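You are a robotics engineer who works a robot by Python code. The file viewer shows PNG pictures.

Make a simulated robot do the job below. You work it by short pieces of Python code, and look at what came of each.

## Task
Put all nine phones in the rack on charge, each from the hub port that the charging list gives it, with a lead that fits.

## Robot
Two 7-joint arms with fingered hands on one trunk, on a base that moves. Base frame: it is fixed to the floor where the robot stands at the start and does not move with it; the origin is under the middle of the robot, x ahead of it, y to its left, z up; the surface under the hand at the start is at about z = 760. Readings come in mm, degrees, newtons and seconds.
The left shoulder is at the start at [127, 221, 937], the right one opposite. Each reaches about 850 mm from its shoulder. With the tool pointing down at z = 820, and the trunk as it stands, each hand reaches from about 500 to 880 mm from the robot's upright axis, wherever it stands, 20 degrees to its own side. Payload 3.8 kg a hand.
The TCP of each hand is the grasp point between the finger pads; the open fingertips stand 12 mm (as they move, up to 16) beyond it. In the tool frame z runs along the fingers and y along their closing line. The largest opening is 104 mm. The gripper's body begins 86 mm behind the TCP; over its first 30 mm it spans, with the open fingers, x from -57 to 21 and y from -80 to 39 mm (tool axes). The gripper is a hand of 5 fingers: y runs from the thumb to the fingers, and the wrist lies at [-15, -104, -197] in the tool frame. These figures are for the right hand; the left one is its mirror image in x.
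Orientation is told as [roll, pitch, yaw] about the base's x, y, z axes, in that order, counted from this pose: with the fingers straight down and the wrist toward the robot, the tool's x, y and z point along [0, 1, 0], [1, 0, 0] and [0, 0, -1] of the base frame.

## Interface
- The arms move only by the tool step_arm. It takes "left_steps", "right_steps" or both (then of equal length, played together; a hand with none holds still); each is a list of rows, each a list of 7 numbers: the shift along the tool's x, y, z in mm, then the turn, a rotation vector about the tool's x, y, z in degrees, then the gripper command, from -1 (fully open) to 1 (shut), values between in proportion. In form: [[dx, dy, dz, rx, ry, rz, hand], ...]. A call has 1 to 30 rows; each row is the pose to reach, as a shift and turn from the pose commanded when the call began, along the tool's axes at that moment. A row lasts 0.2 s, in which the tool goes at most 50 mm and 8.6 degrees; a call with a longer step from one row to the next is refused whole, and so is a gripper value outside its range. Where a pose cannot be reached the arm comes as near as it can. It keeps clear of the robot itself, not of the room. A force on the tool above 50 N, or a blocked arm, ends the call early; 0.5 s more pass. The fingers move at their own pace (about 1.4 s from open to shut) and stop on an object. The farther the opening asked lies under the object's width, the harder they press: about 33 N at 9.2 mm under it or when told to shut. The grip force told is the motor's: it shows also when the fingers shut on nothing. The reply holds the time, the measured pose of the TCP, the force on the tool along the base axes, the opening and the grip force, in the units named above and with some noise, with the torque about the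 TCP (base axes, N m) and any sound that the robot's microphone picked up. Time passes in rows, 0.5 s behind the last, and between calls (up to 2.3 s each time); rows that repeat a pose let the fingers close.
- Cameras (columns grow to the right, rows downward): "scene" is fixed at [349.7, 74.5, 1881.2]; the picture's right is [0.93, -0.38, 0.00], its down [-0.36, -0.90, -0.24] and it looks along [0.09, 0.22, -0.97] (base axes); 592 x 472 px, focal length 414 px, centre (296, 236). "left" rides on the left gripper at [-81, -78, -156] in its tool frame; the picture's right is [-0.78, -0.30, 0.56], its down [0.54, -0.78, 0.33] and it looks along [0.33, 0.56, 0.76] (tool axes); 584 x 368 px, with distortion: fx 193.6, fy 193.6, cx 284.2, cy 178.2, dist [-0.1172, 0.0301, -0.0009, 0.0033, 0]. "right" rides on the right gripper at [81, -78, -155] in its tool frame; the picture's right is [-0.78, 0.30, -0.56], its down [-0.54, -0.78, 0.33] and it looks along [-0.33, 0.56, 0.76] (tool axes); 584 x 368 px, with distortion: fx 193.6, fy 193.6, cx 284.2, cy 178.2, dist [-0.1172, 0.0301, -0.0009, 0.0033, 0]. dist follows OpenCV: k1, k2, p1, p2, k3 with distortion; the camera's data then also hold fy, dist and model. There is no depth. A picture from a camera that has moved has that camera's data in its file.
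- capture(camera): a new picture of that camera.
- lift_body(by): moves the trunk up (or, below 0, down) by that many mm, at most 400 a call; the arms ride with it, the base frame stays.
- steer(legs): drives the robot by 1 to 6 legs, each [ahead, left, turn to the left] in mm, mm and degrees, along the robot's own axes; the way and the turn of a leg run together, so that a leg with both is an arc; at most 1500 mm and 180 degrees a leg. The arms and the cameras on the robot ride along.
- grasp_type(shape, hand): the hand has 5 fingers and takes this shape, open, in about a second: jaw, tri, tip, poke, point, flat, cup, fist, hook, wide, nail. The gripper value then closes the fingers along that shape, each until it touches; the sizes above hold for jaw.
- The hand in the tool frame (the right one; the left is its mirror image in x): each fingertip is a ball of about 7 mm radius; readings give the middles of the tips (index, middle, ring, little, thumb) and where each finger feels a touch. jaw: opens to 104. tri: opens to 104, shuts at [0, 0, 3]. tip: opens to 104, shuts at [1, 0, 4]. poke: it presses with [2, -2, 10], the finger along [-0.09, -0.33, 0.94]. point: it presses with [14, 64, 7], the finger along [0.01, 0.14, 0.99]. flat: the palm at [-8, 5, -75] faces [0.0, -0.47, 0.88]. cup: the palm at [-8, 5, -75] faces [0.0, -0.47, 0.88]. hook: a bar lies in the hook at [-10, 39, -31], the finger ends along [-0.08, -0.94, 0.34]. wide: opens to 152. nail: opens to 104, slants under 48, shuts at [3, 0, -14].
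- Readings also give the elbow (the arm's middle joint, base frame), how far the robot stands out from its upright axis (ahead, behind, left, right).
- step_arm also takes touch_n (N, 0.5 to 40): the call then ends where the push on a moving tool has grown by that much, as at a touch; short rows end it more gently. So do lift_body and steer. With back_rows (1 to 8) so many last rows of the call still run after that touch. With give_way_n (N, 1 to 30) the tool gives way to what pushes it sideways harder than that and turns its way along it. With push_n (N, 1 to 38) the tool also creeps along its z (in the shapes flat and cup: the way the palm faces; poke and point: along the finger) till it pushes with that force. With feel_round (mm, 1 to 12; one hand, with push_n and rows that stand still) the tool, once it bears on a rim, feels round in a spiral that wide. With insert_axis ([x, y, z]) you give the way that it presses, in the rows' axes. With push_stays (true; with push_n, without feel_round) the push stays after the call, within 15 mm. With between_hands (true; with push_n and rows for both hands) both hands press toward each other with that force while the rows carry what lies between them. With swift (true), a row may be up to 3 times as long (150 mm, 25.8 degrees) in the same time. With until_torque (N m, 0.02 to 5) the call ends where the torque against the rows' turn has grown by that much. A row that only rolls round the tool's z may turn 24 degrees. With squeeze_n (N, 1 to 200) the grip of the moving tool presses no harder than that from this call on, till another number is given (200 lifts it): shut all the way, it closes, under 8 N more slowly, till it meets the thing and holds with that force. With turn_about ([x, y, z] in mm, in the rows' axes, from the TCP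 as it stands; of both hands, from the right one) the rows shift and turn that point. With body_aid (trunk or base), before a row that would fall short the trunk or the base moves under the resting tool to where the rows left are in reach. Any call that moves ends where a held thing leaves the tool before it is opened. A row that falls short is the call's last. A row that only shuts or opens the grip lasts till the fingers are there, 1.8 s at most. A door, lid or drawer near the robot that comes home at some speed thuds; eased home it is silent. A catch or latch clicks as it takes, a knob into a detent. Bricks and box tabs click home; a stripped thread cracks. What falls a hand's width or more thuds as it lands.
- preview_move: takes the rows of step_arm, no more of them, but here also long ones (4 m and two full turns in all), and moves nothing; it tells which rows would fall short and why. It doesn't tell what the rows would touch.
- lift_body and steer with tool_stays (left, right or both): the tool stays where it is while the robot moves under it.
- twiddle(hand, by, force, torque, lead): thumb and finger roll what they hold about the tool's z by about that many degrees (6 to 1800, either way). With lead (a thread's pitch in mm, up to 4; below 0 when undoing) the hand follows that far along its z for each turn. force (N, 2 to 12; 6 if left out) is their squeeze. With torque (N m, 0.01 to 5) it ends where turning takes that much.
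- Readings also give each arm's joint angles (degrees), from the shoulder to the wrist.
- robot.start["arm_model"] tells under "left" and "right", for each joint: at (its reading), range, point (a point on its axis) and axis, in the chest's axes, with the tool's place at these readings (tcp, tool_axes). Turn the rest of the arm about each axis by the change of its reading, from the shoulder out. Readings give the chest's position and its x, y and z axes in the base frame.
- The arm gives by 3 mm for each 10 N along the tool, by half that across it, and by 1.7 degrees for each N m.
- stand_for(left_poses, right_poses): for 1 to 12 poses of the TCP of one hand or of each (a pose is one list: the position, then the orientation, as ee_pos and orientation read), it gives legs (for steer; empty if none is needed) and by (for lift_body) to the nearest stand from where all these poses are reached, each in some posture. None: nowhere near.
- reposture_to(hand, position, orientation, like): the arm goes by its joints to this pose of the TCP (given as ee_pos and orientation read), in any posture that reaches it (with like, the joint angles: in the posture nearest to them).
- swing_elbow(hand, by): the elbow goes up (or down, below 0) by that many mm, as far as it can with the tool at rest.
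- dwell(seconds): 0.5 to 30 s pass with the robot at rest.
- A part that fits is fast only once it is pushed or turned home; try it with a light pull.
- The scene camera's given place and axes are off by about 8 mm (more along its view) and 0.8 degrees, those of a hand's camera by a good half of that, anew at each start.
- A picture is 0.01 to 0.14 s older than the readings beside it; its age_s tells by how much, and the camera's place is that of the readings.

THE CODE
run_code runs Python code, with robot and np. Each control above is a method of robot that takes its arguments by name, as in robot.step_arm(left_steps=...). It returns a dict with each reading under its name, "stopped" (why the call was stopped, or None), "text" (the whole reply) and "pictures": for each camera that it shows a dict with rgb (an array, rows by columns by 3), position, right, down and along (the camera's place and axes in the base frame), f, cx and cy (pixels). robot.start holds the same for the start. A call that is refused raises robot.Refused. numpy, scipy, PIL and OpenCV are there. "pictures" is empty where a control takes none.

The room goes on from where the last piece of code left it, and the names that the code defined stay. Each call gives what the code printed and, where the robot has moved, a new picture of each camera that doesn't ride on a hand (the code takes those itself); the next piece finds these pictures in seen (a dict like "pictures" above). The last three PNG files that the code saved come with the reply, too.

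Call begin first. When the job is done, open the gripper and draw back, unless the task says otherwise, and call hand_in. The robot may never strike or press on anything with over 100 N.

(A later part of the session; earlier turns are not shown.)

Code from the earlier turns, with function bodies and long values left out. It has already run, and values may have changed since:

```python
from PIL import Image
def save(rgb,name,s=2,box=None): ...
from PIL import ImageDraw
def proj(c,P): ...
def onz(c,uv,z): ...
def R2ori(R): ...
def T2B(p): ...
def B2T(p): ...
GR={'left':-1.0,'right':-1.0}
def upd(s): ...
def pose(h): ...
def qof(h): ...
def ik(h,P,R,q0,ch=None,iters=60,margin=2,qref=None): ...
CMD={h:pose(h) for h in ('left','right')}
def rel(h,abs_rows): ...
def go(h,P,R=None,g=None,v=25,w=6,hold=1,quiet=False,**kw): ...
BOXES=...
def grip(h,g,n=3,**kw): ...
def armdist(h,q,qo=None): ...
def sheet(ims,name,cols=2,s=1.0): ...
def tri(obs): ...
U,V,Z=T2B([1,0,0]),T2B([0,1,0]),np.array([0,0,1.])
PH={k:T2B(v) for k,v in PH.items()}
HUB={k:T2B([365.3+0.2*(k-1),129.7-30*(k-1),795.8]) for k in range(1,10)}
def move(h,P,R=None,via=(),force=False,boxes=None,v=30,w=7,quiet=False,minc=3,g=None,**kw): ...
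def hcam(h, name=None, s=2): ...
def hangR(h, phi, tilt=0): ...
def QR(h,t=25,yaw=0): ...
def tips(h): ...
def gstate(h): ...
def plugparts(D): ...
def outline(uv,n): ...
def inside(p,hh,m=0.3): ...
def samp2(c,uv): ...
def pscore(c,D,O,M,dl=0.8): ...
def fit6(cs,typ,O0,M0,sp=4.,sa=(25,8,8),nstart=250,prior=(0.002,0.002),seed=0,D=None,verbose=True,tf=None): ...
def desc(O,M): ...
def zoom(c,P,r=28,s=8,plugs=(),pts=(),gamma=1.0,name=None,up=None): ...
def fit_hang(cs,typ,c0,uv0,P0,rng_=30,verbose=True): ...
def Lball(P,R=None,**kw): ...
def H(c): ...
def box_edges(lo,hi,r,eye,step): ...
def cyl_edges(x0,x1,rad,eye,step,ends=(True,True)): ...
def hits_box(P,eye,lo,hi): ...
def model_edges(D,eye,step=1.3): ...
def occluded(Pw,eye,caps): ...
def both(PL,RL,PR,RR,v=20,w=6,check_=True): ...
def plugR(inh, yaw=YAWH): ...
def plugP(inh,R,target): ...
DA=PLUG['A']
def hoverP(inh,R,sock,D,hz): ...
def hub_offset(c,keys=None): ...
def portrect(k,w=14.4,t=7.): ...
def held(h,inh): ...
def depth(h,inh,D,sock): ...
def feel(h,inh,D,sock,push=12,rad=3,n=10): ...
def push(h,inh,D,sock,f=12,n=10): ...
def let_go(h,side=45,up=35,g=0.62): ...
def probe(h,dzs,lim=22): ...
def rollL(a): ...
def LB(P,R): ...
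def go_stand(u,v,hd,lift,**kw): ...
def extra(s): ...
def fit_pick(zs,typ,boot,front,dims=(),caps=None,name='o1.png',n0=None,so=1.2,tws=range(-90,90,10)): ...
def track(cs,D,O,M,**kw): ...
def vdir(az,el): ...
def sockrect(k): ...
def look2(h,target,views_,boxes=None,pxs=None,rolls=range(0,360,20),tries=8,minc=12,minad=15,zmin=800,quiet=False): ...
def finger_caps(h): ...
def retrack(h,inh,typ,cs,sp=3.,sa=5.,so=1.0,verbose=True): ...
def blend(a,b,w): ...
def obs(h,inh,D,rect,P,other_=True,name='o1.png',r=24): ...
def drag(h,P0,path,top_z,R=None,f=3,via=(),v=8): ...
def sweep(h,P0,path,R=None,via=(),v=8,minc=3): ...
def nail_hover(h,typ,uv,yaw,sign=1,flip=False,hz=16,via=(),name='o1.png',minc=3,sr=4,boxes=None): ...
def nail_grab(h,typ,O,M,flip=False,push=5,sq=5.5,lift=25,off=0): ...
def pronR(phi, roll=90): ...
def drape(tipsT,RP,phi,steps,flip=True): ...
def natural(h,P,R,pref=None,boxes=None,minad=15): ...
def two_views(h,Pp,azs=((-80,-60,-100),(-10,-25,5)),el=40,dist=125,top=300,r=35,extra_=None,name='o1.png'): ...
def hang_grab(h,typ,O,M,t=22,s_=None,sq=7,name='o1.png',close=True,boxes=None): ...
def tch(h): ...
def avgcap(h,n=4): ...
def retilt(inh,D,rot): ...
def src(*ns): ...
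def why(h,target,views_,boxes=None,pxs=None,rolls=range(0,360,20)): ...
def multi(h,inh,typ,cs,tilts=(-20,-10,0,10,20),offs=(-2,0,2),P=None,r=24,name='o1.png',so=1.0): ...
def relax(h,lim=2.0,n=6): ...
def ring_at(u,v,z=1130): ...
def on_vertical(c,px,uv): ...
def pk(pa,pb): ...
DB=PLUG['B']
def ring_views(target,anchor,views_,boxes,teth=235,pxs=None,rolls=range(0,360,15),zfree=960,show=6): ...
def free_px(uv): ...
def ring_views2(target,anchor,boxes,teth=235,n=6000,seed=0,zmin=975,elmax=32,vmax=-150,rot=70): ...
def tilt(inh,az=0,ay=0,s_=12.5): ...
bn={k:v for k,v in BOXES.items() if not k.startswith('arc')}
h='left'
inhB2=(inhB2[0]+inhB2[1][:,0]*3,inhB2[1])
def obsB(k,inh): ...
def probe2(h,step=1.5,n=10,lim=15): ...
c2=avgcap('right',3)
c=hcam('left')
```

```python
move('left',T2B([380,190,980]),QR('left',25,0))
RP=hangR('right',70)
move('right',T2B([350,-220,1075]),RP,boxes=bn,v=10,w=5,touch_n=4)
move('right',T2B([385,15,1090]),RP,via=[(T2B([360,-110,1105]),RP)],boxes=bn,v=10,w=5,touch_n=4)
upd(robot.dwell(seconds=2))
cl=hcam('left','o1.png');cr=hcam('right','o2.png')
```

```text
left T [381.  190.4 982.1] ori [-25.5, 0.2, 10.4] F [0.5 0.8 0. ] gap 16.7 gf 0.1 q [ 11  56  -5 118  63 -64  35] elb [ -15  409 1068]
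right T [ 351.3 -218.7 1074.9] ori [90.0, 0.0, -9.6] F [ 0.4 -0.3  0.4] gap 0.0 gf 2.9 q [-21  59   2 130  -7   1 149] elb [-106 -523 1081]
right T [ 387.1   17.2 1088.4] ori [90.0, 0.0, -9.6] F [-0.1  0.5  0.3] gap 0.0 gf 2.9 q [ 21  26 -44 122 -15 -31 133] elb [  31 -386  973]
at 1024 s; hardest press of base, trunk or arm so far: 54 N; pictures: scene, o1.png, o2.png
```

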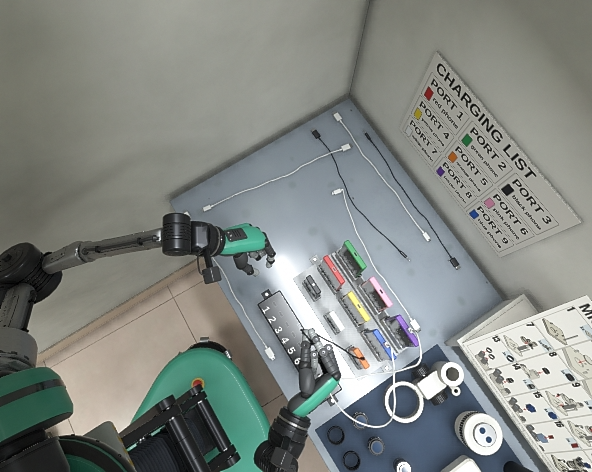

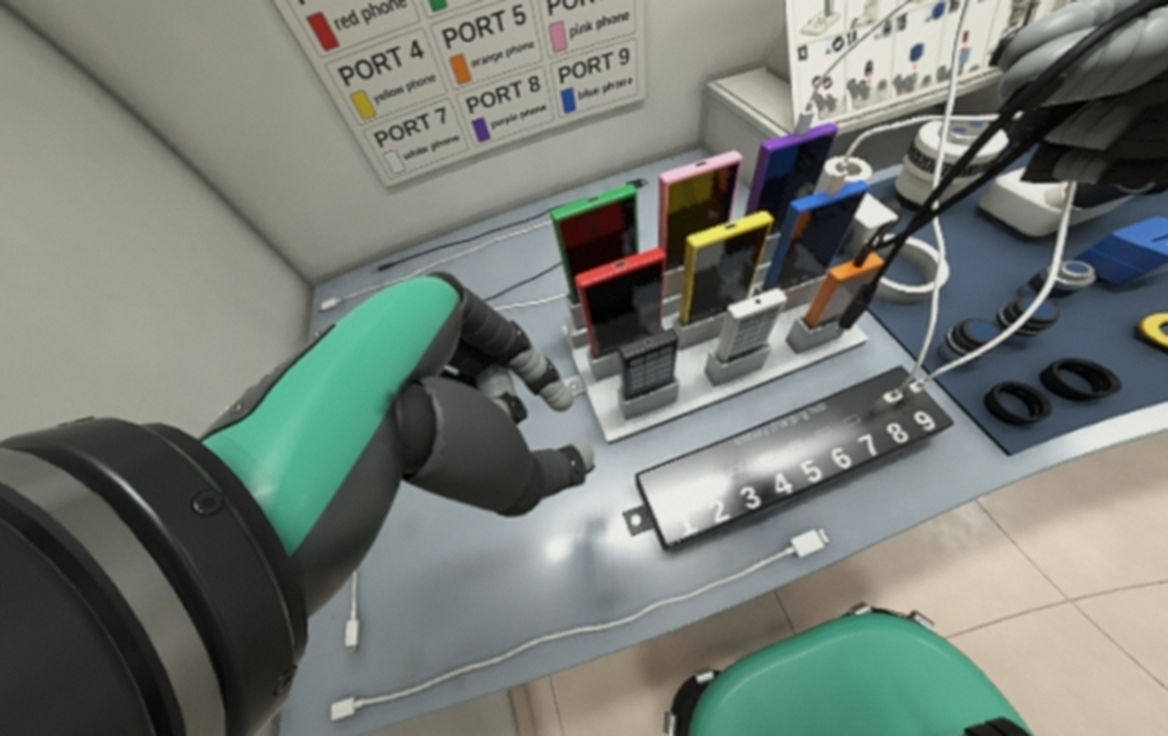

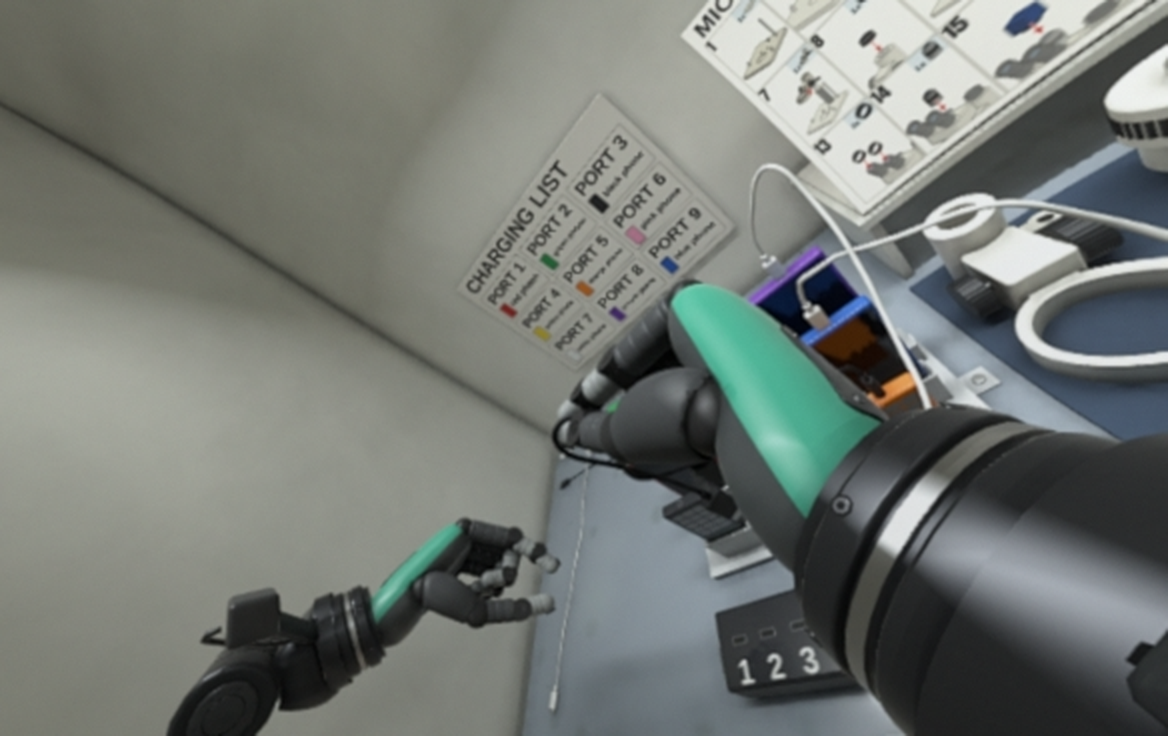

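```python
Pp,e=tri([(cl,(858/2,303/2)),(cr,(720/2,498/2))]);print(B2T(Pp),e)
zs=two_views('left',Pp,top=130,azs=((-70,-60,-85),(-10,-25,5)),el=35)
```

```text
[391.41488777  14.81216884 970.90775089] [0.2, 0.2]
   view (-70, 35, 125, (480, 120))
   view (-10, 35, 125, (480, 120))
at 1027 s; hardest press of base, trunk or arm so far: 54 N; pictures: scene, o1.png
```

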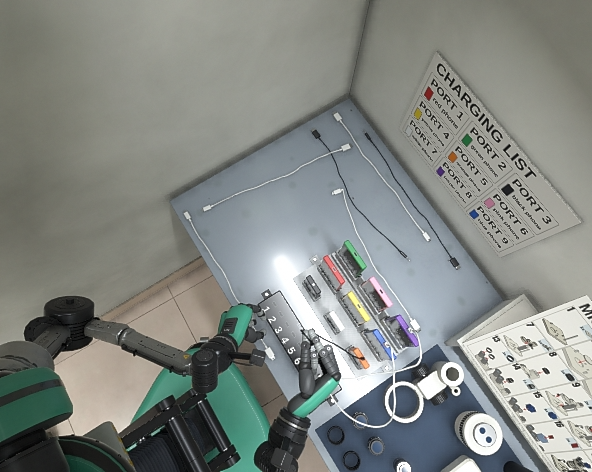

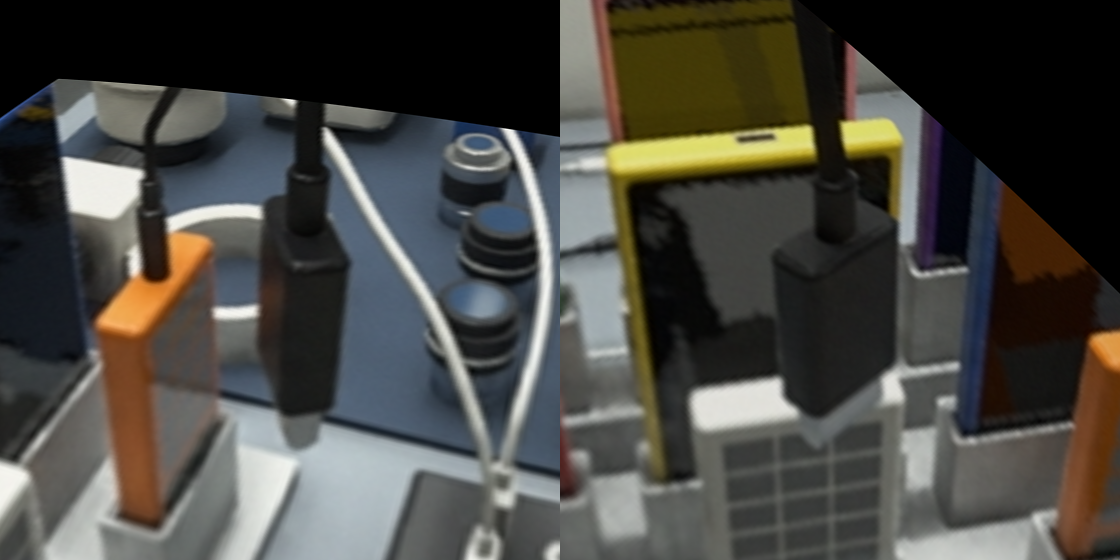

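```python
O,M=fit_pick(zs,'A',[(307,174),(836-560,178)],[(295,377),(840-560,380)])
```

```text
length 31.2 model 31.7
  q [4.92, 4.91, 4.91, 4.49]
  track inl 0.61 offs [2.2 1.7] moved 0.1 [-0.1  0.  -0. ] {}
  plug O [391.9  13.5 953.1] axis [ 0.045 -0.017 -0.999] normal yaw 31.3
at 1027 s; hardest press of base, trunk or arm so far: 54 N; pictures: o1.png
```

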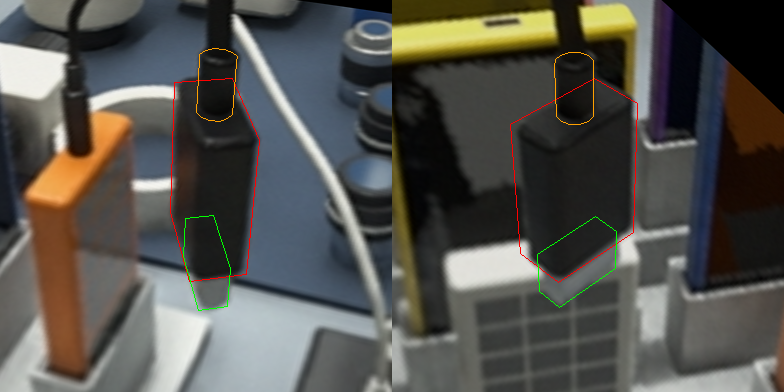

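```python
BOXES.pop('arc8');BOXES.pop('arc9')
upd(robot.dwell(seconds=1.5))
inhA=hang_grab('left','A',O,M,t=22,s_=15)
```

```text
track inl 0.48 offs [0.] moved 1.4 [-0.9 -0.9 -0.1] {}
   left t 1036.0 gap 12.3 gf 7.5 tips [[-0.7, 9.5, 3.0], [-1.0, -10.2, 1.9]] left_touch: [[-0.8, 4.2, 3.1], -, -, -, [-0.5, -4.4, 1.7]]
  inh [ 5.   0.2 17.9] ball along axis 15.4 across -0.8
at 1038 s; hardest press of base, trunk or arm so far: 54 N; pictures: scene, o1.png
```

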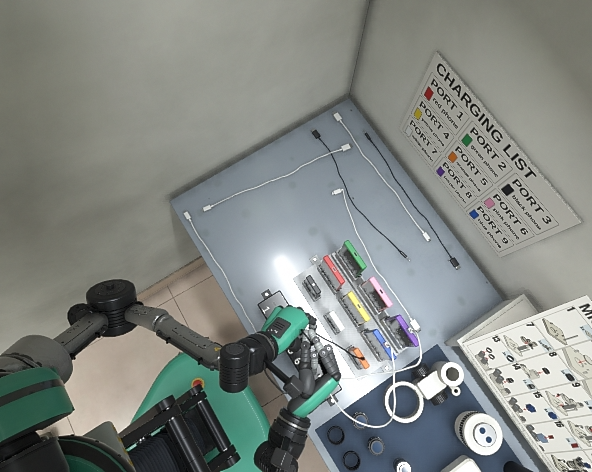

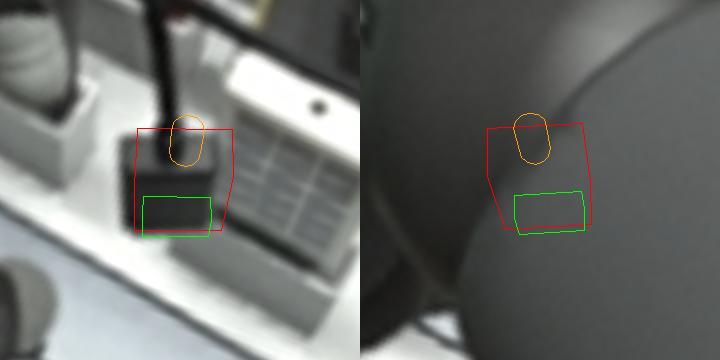

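```python
RL=plugR(inhA)
r=both(T2B([385,30,955]),RL,T2B([420,-45,1040]),RP,v=8,w=4)
gstate('left')
cl=hcam('left','o1.png')
```

```text
NOT MOVED both 0.0 8 (92, 'h2-row1')
   left t 1037.5 gap 12.3 gf 6.7 tips [[-0.7, 9.5, 3.0], [-1.0, -10.2, 1.9]] left_touch: [[-1.1, 3.2, 3.6], -, -, -, [-1.2, -4.4, 1.8]]
at 1038 s; hardest press of base, trunk or arm so far: 54 N; pictures: o1.png
```

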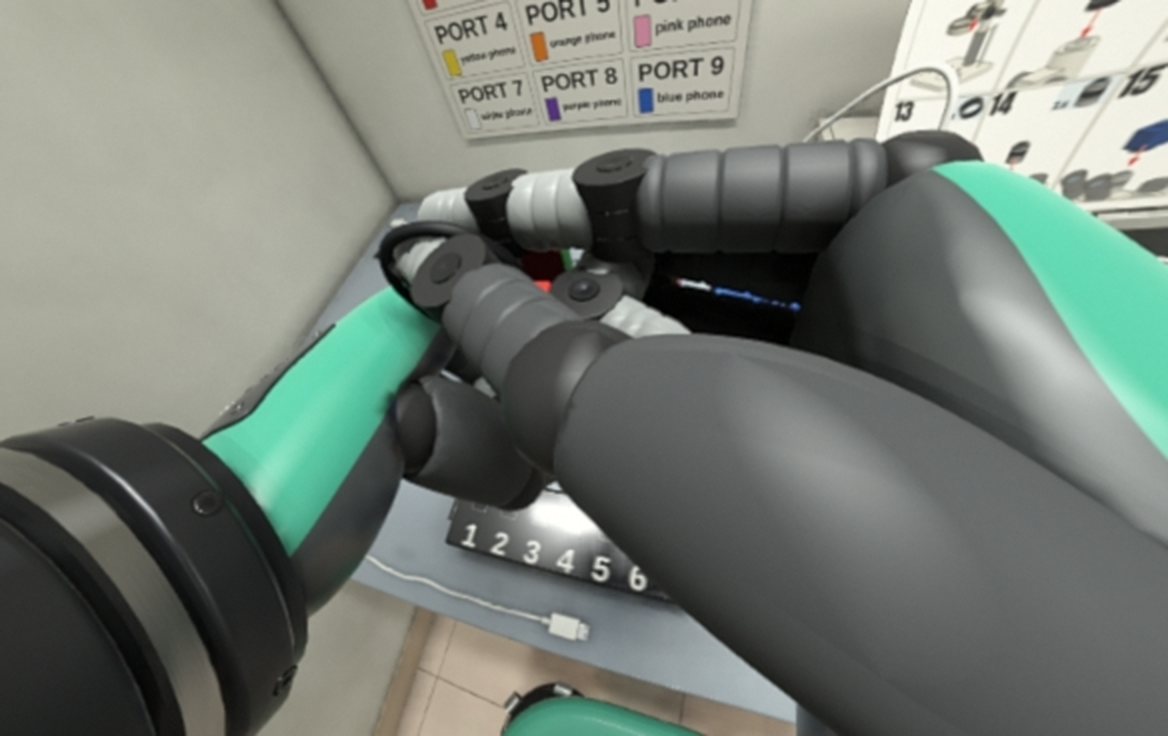

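```python
ql,_=ik('left',T2B([385,30,955]),RL,qof('left'));qr,_=ik('right',T2B([420,-45,1040]),RP,qof('right'));print(armdist('left',qof('left')),armdist('left',ql,qr))
r=both(T2B([385,30,955]),RL,T2B([420,-45,1040]),RP,v=6,w=3,check_=False)
gstate('left')
cl=hcam('left','o1.png')
```

```text
3.611620698244728 63.338333683221876
left T [385.8  29.8 954.5] ori [-22.2, 0.6, 9.7] F [0.5 0.2 0.6] gap 12.2 gf 6.8 q [ 31  39 -36 119  36 -73  55] elb [  59  336 1028]
right T [ 421.   -43.3 1038.9] ori [90.0, 0.0, -9.6] F [ 0.4 -0.7  0. ] gap 0.0 gf 3.4 q [ 17  32 -38 114 -14 -17 137] elb [  11 -412  983]
  hands apart 117 max 119
   left t 1041.6 gap 12.2 gf 6.8 tips [[-0.7, 9.5, 3.0], [-1.0, -10.2, 1.9]] left_touch: [[-1.1, 4.1, 3.5], -, -, -, [-1.0, -4.1, 1.7]]
at 1042 s; hardest press of base, trunk or arm so far: 54 N; pictures: scene, o1.png
```

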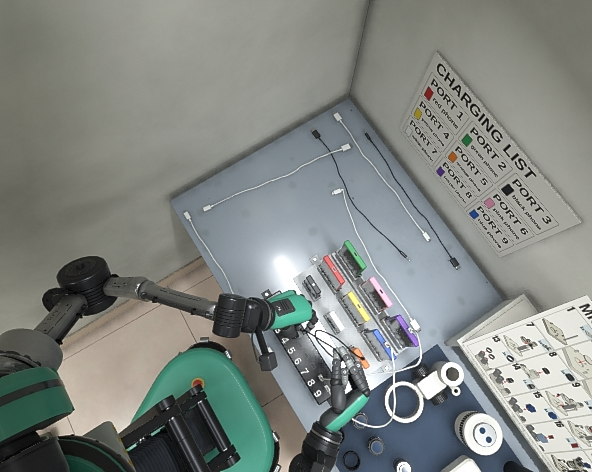

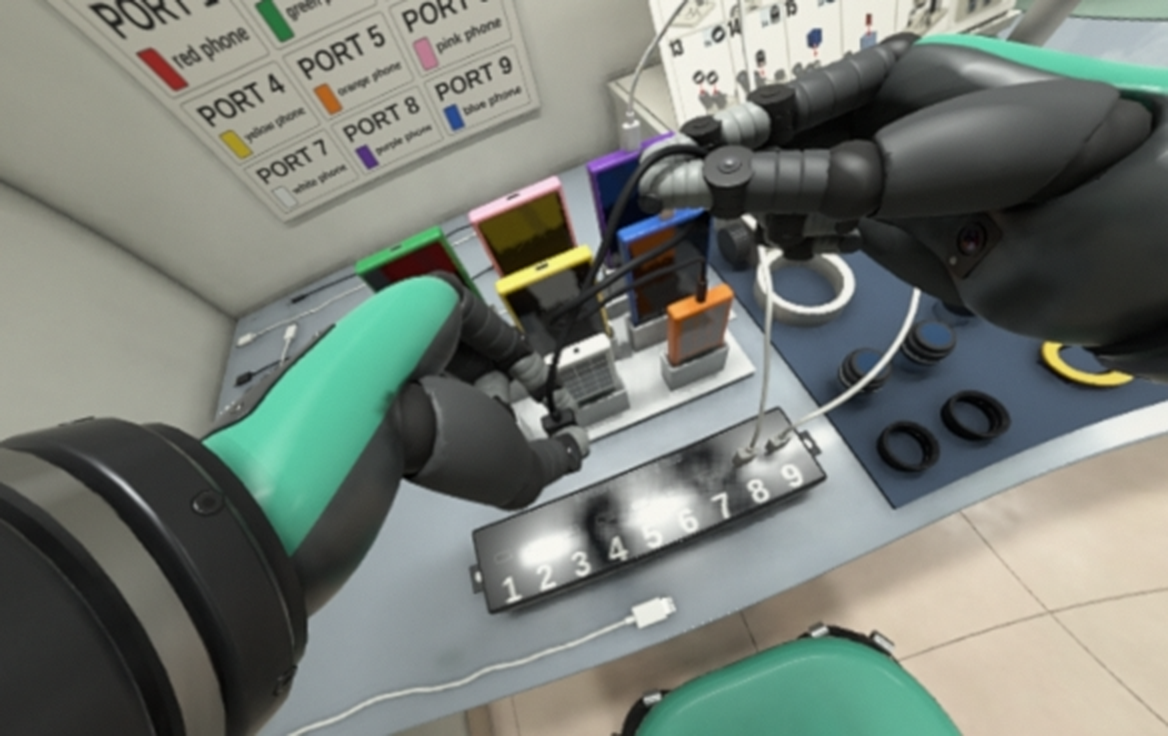

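```python
grip('left',1.0,2,squeeze_n=10)
grip('right',0.2,3)
go('right',CMD['right'][0]-RP[:,2]*45-Z*6+U*8,v=8,quiet=True)
go('right',CMD['right'][0]-RP[:,2]*20+Z*60,v=15)
BOXES['arc8']=([430,-165,930],[580,-100,1045]);BOXES['arc9']=([400,-225,850],[530,-112,975])
move('left',hoverP(inhA,RL,HUB[5],DA,22),RL,v=10,boxes=bn);gstate('left')
c2=look2('right',HUB[5]+Z*30,[(35,20,200),(45,20,220),(20,20,220),(35,30,230),(20,30,250)],boxes=dict(BOXES,leg8=([355,-125,800],[430,-75,940])))
c=avgcap('left',2);save(c['rgb'],'o2.png',2)
if c2 is not None:
    inh2=multi('left',inhA,'A',[avgcap('right',3),c],tilts=(-8,0,8),offs=(0,2),r=26)
```

```text
right T [ 404.8 -105.7 1094.5] ori [90.0, 0.0, -9.6] F [ 0.3 -0.1  0.3] gap 41.3 gf 0.1 q [ 17  49 -33 125  -5 -19 142] elb [   5 -479 1034]
left T [367.3  12.1 843.1] ori [-22.2, 0.6, 9.7] F [ 0.3 -0.2  0.3] gap 8.5 gf 9.9 q [ 21  36 -42 111  24 -58  57] elb [  27  328 1000]
   left t 1053.1 gap 8.5 gf 9.9 tips [[-0.7, 9.5, 3.0], [-0.9, -9.1, 1.3]] left_touch: [[-1.2, 4.3, 3.7], -, -, -, [-1.0, -4.7, 2.0]]
right T [199.   83.7 800.4] ori [90.7, 85.2, -10.6] F [-0.1  0.1 -0.1] gap 41.3 gf 0.0 q [ -8  17 -48 109  22 -37 149] elb [-106 -340  946]
   view (35, 20, 200, (100, 100))
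  q 4.22 8 0 O [367.   15.6 826.3] axis [-0.085  0.251 -0.964] nyaw 5.4
  q 4.2 8 2 O [367.3  15.8 825.9] axis [-0.087  0.25  -0.964] nyaw 4.9
  q 3.8 0 0 O [368.4  11.7 824.8] axis [-0.017  0.085 -0.996] nyaw -4.1
  q 3.7 0 2 O [369.7  12.3 824.8] axis [ 0.102  0.051 -0.993] nyaw 6.4
  q 3.6 -8 0 O [365.1   5.8 825.7] axis [-0.095 -0.261 -0.961] nyaw -11.2
at 1057 s; hardest press of base, trunk or arm so far: 54 N; pictures: scene, o2.png, o1.png
```

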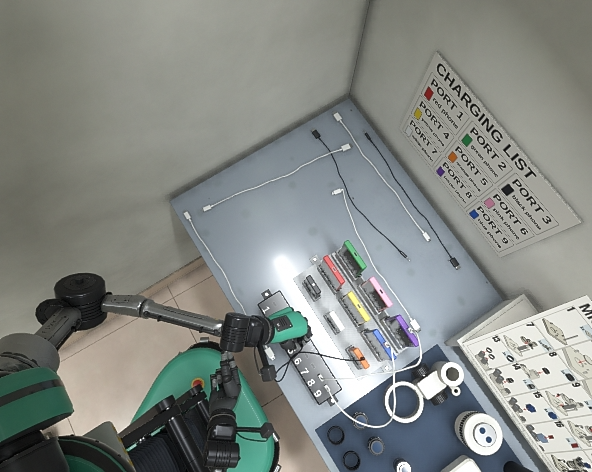

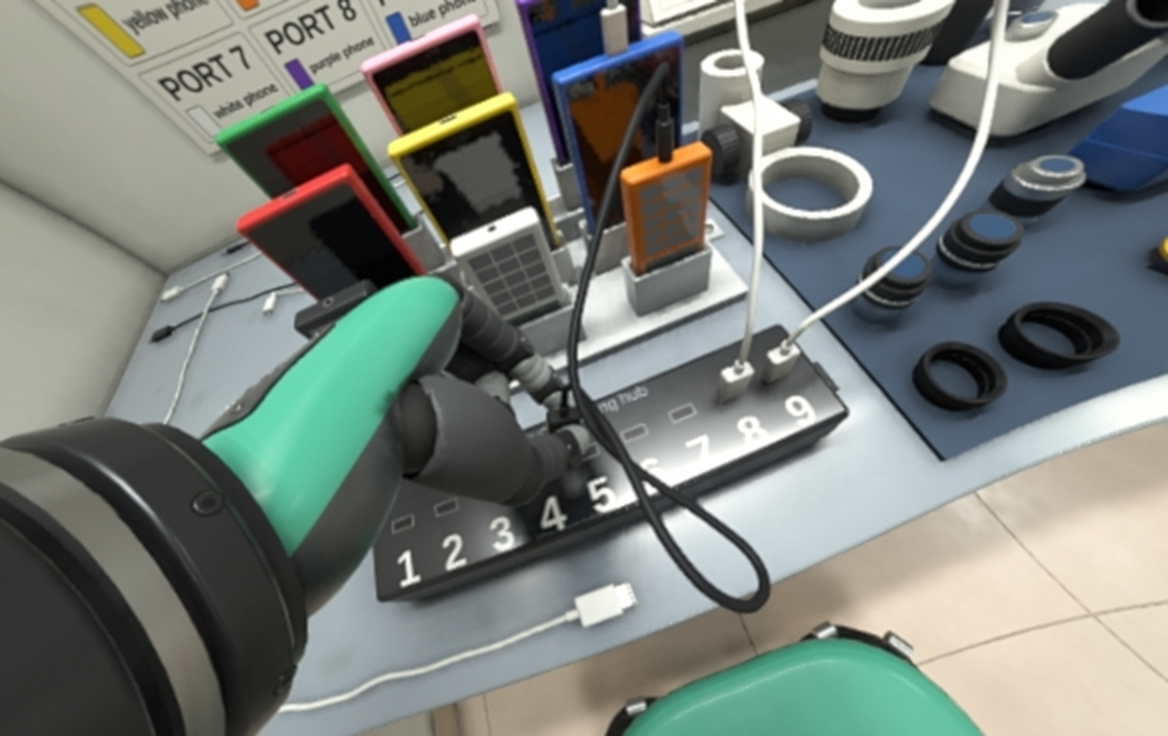

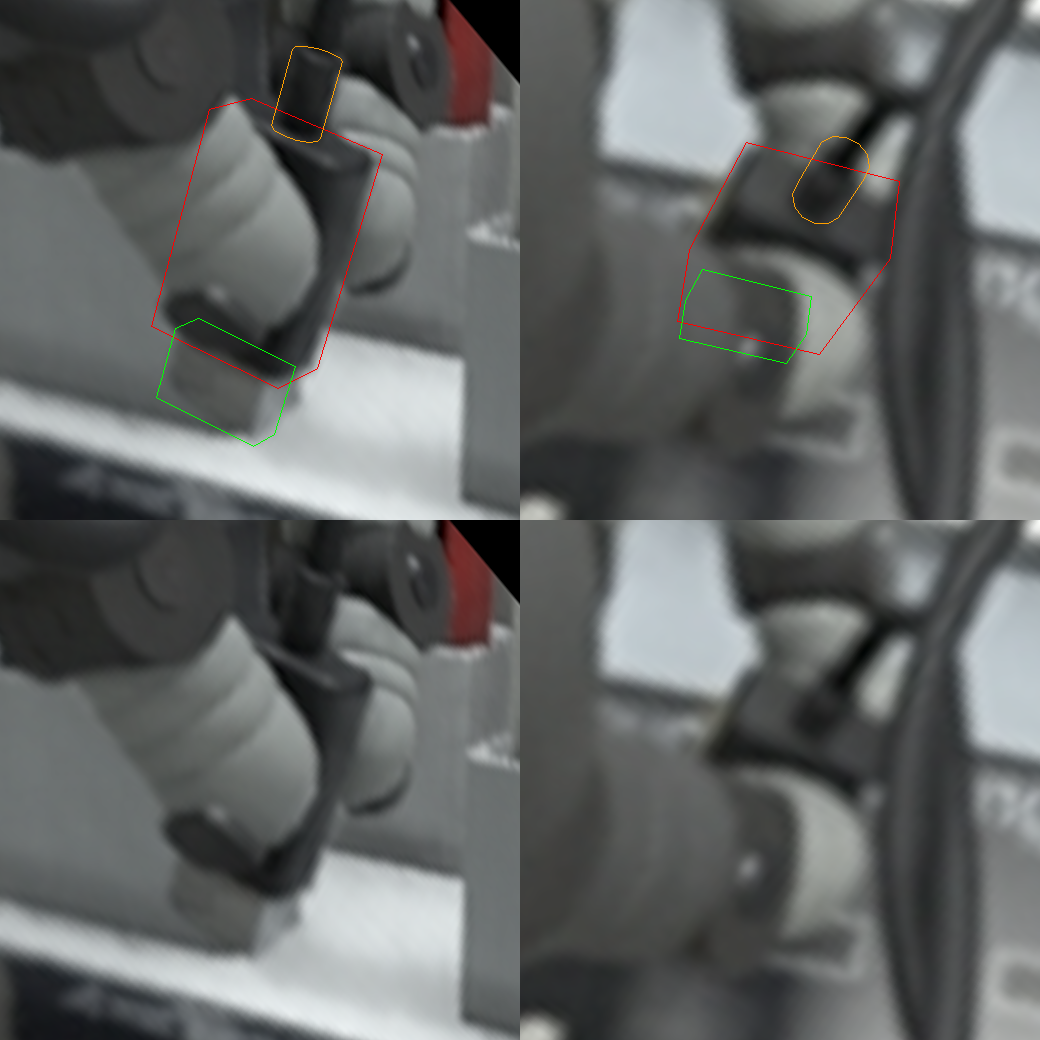

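```python
h='left'
grip(h,1.0,2,squeeze_n=18)
inhA2=blend(inhA,inh2,[0.3,0.5,1.0]);RL=plugR(inhA2);print(R2ori(RL))
move(h,hoverP(inhA2,RL,HUB[5],DA,7),RL,v=5,w=3,boxes=bn);gstate(h)
c=avgcap('left',2);c2=avgcap('right',3)
inhA2=multi('left',inhA2,'A',[c2,c],tilts=(-3,3),offs=(0,),r=26);print(depth(h,inhA2,DA,HUB[5]),hub_offset(c),hub_offset(c2))
O,M=held(h,inhA2)
sheet([zoom(c2,HUB[5]+Z*12,26,11,[(DA,O,M)],[portrect(5),portrect(6)],gamma=.6),zoom(c,HUB[5]+Z*12,26,11,[(DA,O,M)],[portrect(5),portrect(6)],gamma=.7)],'o2.png')
```

```text
[-36.93029317  -1.81846002   8.60050373]
left T [366.5  10.9 826.9] ori [-36.9, -1.6, 8.7] F [0.2 0.1 0.7] gap 6.1 gf 17.6 q [ 15  40 -39 107  37 -37  52] elb [  -2  346 1004]
   left t 1058.7 gap 6.1 gf 17.6 tips [[-1.7, 7.7, 4.0], [-0.9, -9.1, 1.3]] left_touch: [[-1.4, 4.8, 2.8], -, -, -, [-1.2, -3.9, 2.7]]
  q 4.08 -3 0 O [367.   10.6 810.6] axis [-0.002  0.011 -1.   ] nyaw -8.9
  q 4.08 3 0 O [367.   10.7 810.6] axis [-0.001  0.013 -1.   ] nyaw -8.9
[0.9 1.  6.8] [(7, [-0.32, -0.06]), (8, [-0.44, 0.17]), (9, [-0.38, 0.28])] [(1, [-0.25, -1.92]), (2, [-1.44, -2.6]), (3, [-1.1, -2.51]), (4, [-1.44, -2.16]), (5, [-1.71, -2.34]), (6, [-1.76, -1.91])]
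at 1059 s; hardest press of base, trunk or arm so far: 54 N; pictures: scene, o1.png, o2.png
```

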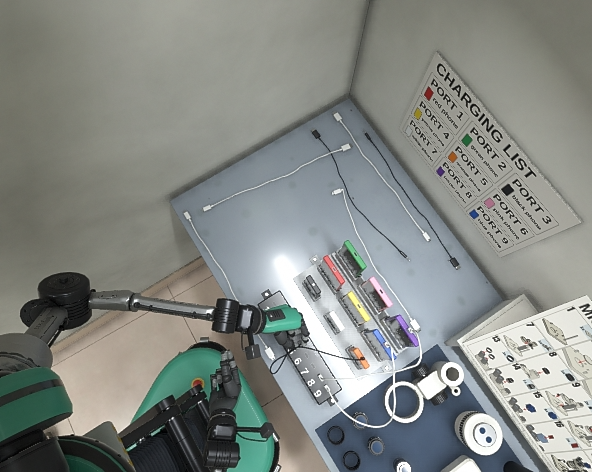

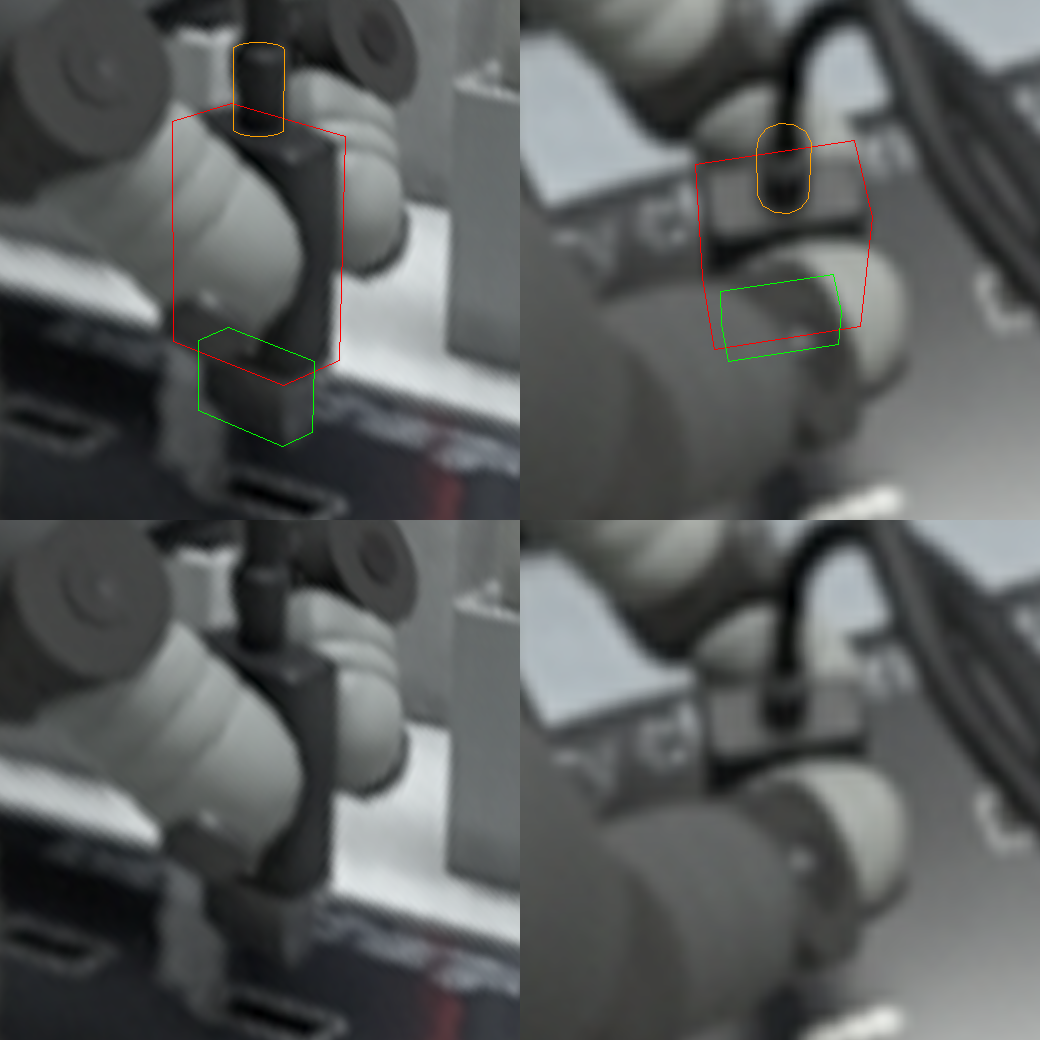

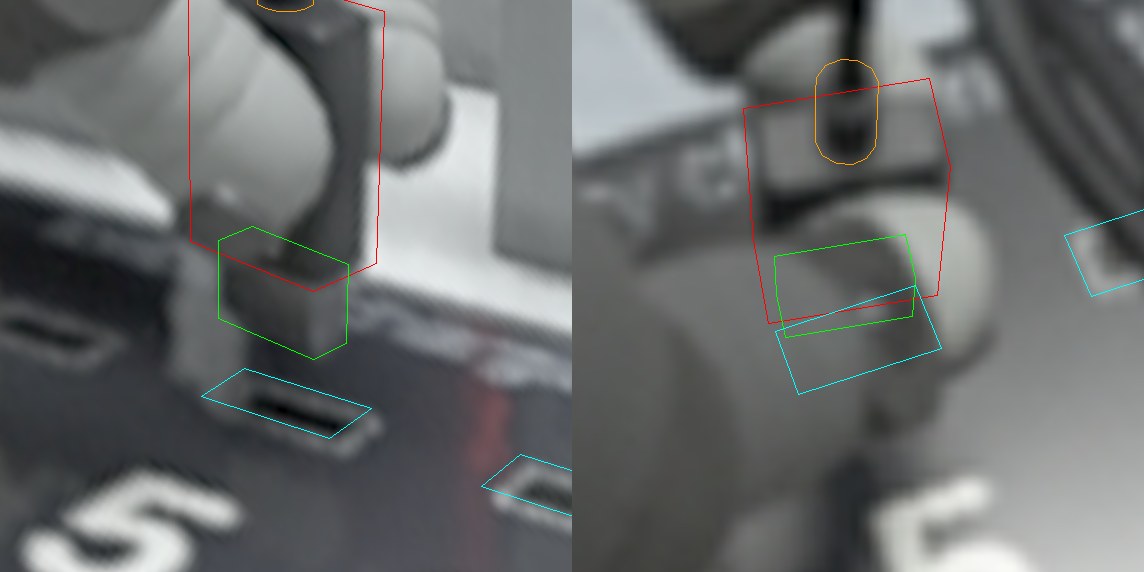

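```python
RL=plugR(inhA2)
go(h,hoverP(inhA2,RL,HUB[5]-V*0.4+U*0.2,DA,4),RL,v=2,w=2)
go(h,CMD[h][0]-Z*9,v=0.8,touch_n=3);print(depth(h,inhA2,DA,HUB[5]))
def obsA(k,inh,r=24):
    c=avgcap('left',2);c2=avgcap('right',3);O,M=held('left',inh)
    sheet([zoom(c2,HUB[k]+Z*10,r,11,[(DA,O,M)],[portrect(k)],gamma=.6),zoom(c2,HUB[k]+Z*10,r,11,gamma=.55),zoom(c,HUB[k]+Z*12,r,11,[(DA,O,M)],[portrect(k),portrect(min(k+1,9))],gamma=.7)],'o1.png',3);return c,c2
obsA(5,inhA2);None
```

```text
left T [367.6  10.5 824.2] ori [-37.5, -1.7, 18.1] F [-0.6 -0.5  0.5] gap 6.1 gf 18.2 q [  8  34 -34 110  21 -41  63] elb [-27 322 980]
  >> stopped in row 11 (left hand): touch
left T [366.4   8.8 819.5] ori [-37.6, -1.7, 18.0] F [ 0.3 -0.5  1.9] gap 5.7 gf 18.8 q [  8  34 -34 109  21 -40  62] elb [-25 315 979]
[ 0.9 -1.3 -0.6]
at 1063 s; hardest press of base, trunk or arm so far: 54 N; pictures: scene, o1.png
```

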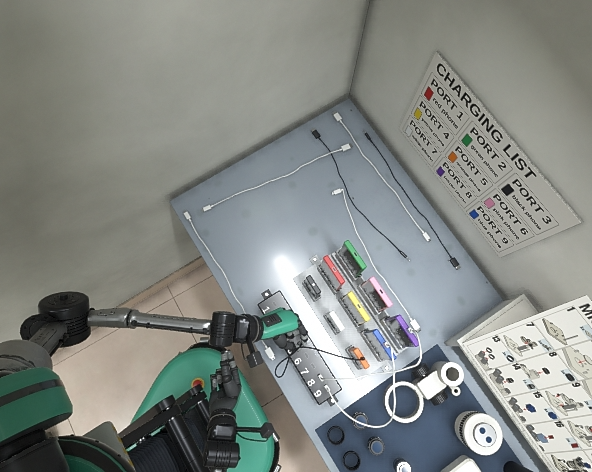

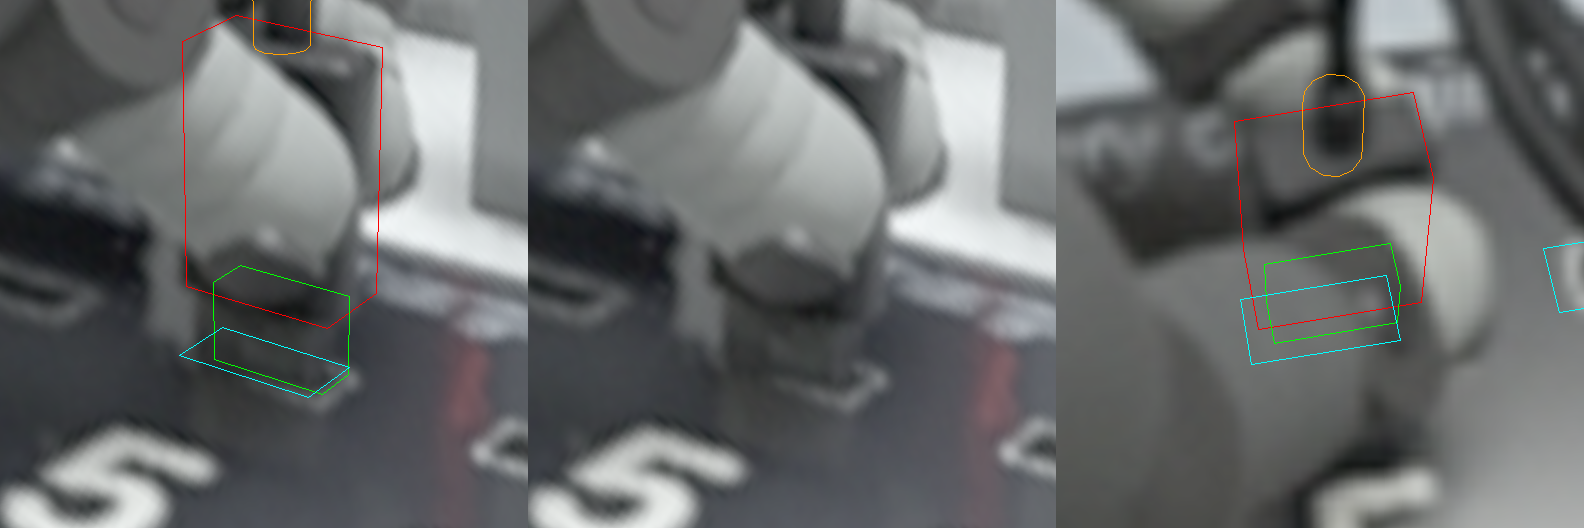

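```python
grip(h,1.0,1,squeeze_n=21)
s=feel(h,inhA2,DA,HUB[5],push=17,rad=2)
obsA(5,inhA2);None
```

```text
>> the left tool went since the first touch: [0.4, -1.5, -6.6] | heard: snap | stopped in row 10 (left hand): it sank and bears again, or is held from two sides; the commanded pose is now the measured one
left T [367.    7.2 811.1] ori [-38.3, -1.5, 18.1] F [ 0.2 -1.1  5.9] gap 5.3 gf 21.3 q [  8  33 -34 107  21 -39  62] elb [-24 316 980]
  tip vs socket [ 1.4 -3.1 -9. ]
   left t 1069.7 gap 5.3 gf 21.3 tips [[-1.3, 7.2, 3.0], [0.7, -9.2, 1.5]] left_touch: [[-0.8, 3.1, 3.3], -, -, -, [0.1, -5.5, 2.9]]
at 1070 s; hardest press of base, trunk or arm so far: 54 N; pictures: scene, o1.png
```

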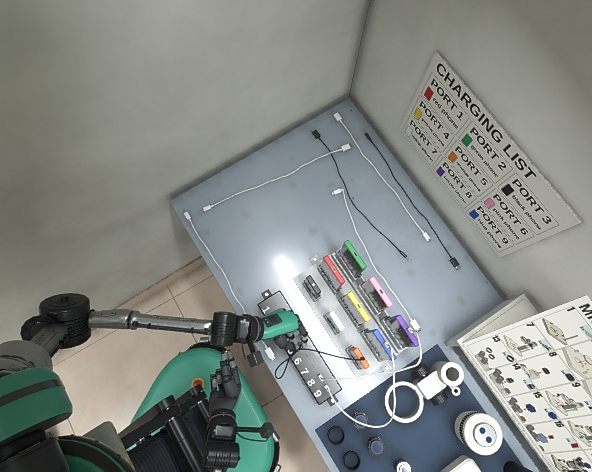

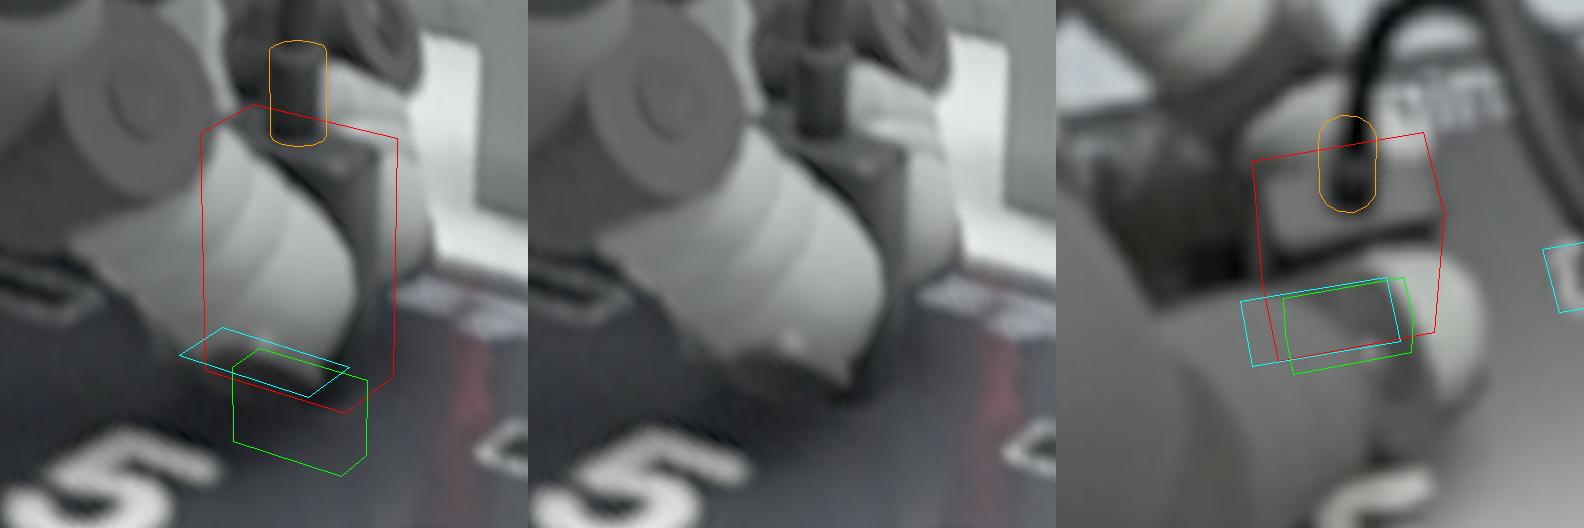

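```python
relax('left');let_go('left')
go('left',CMD['left'][0]+Z*60+V*50,QR('left',25,0),v=15)
cl=hcam('left','o1.png');cr=hcam('right','o2.png')
```

```text
relaxed F [-1.   0.  -0.2]
left T [365.4  51.7 846.5] ori [-38.3, -1.5, 18.0] F [0.8 0.9 0.3] gap 23.1 gf 0.1 q [  7  42 -30 113  30 -40  61] elb [ -29  354 1005]
left T [367.6 102.3 906.7] ori [-25.0, 0.1, 10.6] F [-0.2 -0.5  0.2] gap 23.1 gf 0.0 q [ 18  53 -29 119  44 -55  52] elb [  -1  397 1053]
at 1078 s; hardest press of base, trunk or arm so far: 54 N; pictures: scene, o1.png, o2.png
```

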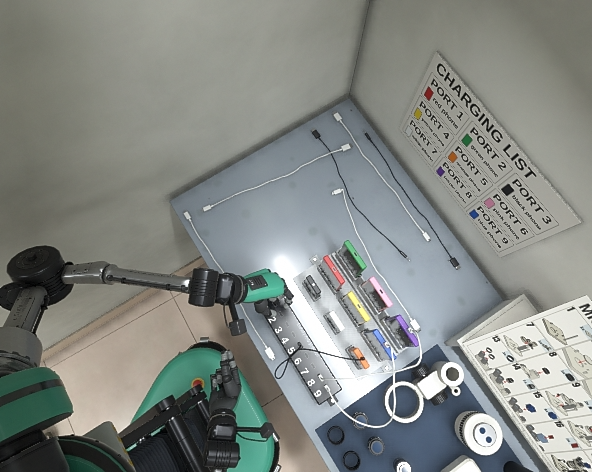

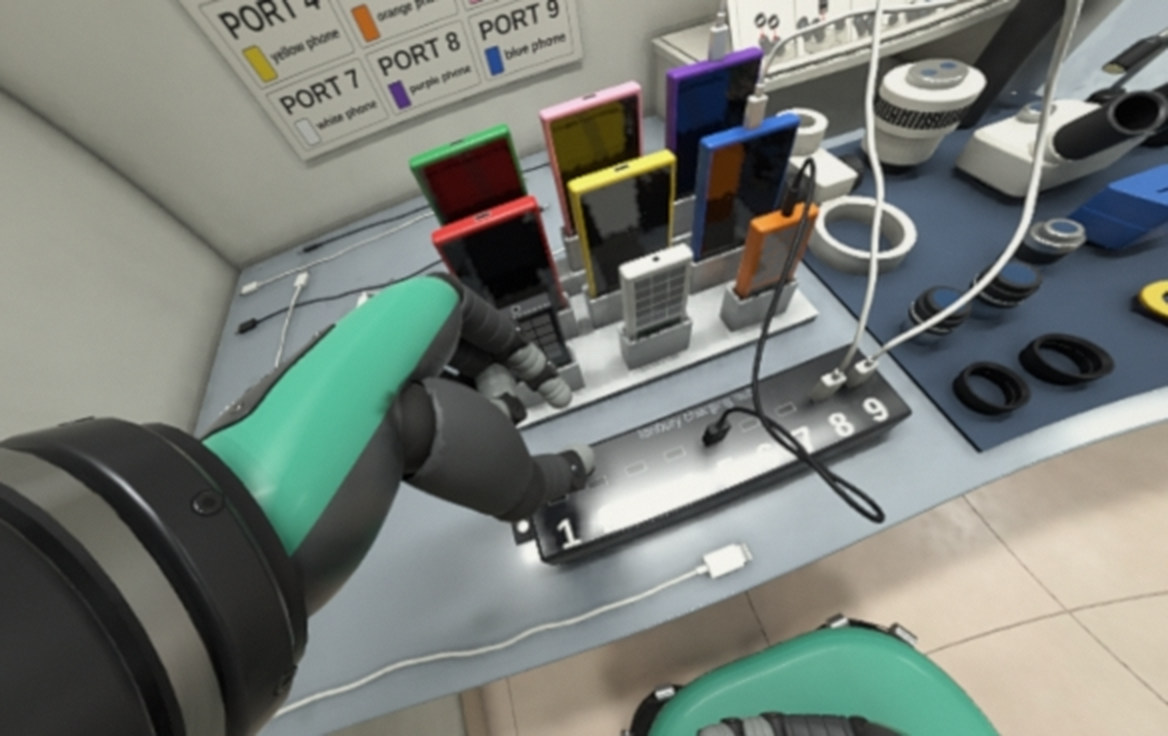

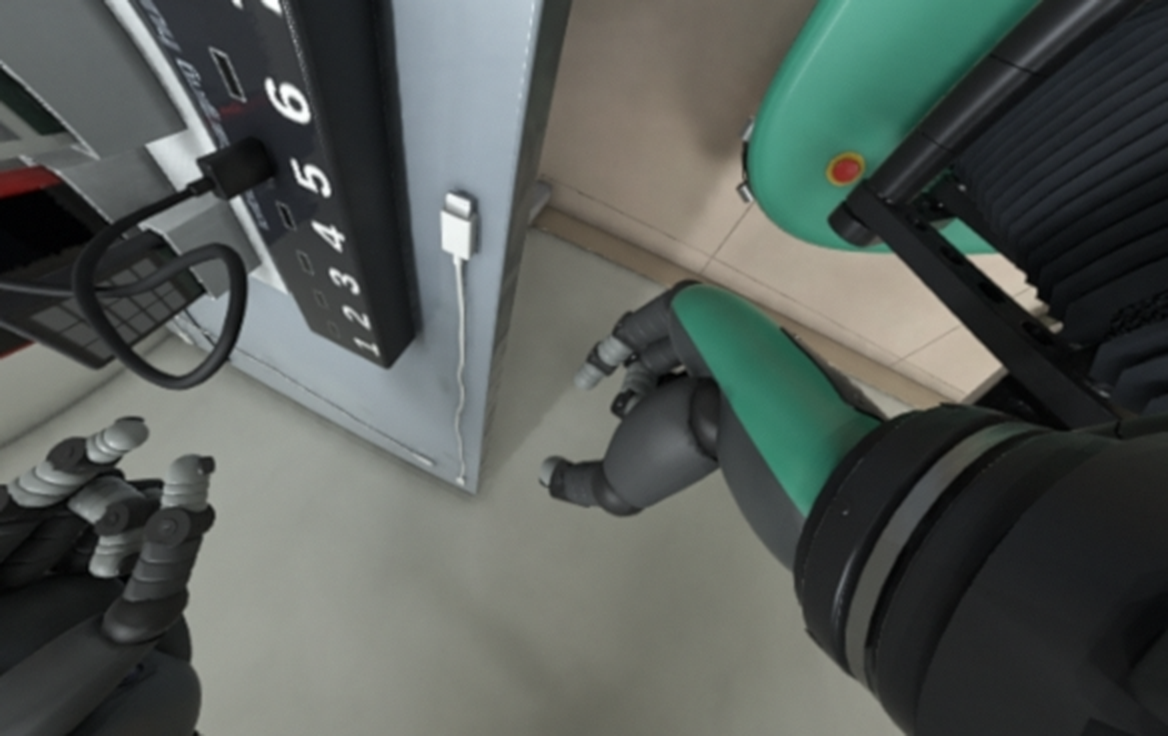

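```python
def epi(ca,pxs,cb,name='o1.png',s=2,zs_=range(780,1100,20)):
    im=Image.fromarray(np.asarray(cb['rgb'])).resize((584*s,368*s),Image.LANCZOS);d=ImageDraw.Draw(im)
    for px,col in zip(pxs,((255,0,0),(0,255,0),(0,255,255),(255,255,0),(255,0,255))):
        P=np.array([onz(ca,np.array(px)/2,z) for z in zs_]);ok=((P-cb['position'])@cb['along']>15)&((P-ca['position'])@ca['along']>15);uv=proj(cb,P)*s
        d.line([tuple(a) for a in uv[ok]],fill=col)
        for z,a,o in zip(zs_,uv,ok):
            if o: d.ellipse([a[0]-2,a[1]-2,a[0]+2,a[1]+2],fill=col);d.text((a[0]+3,a[1]),str(z),fill=col)
    im.save(name)
pxs=[(878,517),(815,465),(757,385),(745,410)]
epi(cl,pxs,cr)
for px in pxs: print([B2T(onz(cl,np.array(px)/2,z)).round().tolist() for z in (840,860,880,900)])
```

```text
[[280.0, -39.0, 840.0], [280.0, -28.0, 860.0], [281.0, -17.0, 880.0], [282.0, -5.0, 900.0]]
[[317.0, -25.0, 840.0], [314.0, -15.0, 860.0], [312.0, -5.0, 880.0], [310.0, 5.0, 900.0]]
[[375.0, -21.0, 840.0], [368.0, -12.0, 860.0], [361.0, -2.0, 880.0], [353.0, 8.0, 900.0]]
[[363.0, -5.0, 840.0], [357.0, 3.0, 860.0], [350.0, 11.0, 880.0], [344.0, 20.0, 900.0]]
at 1078 s; hardest press of base, trunk or arm so far: 54 N; pictures: o1.png
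```

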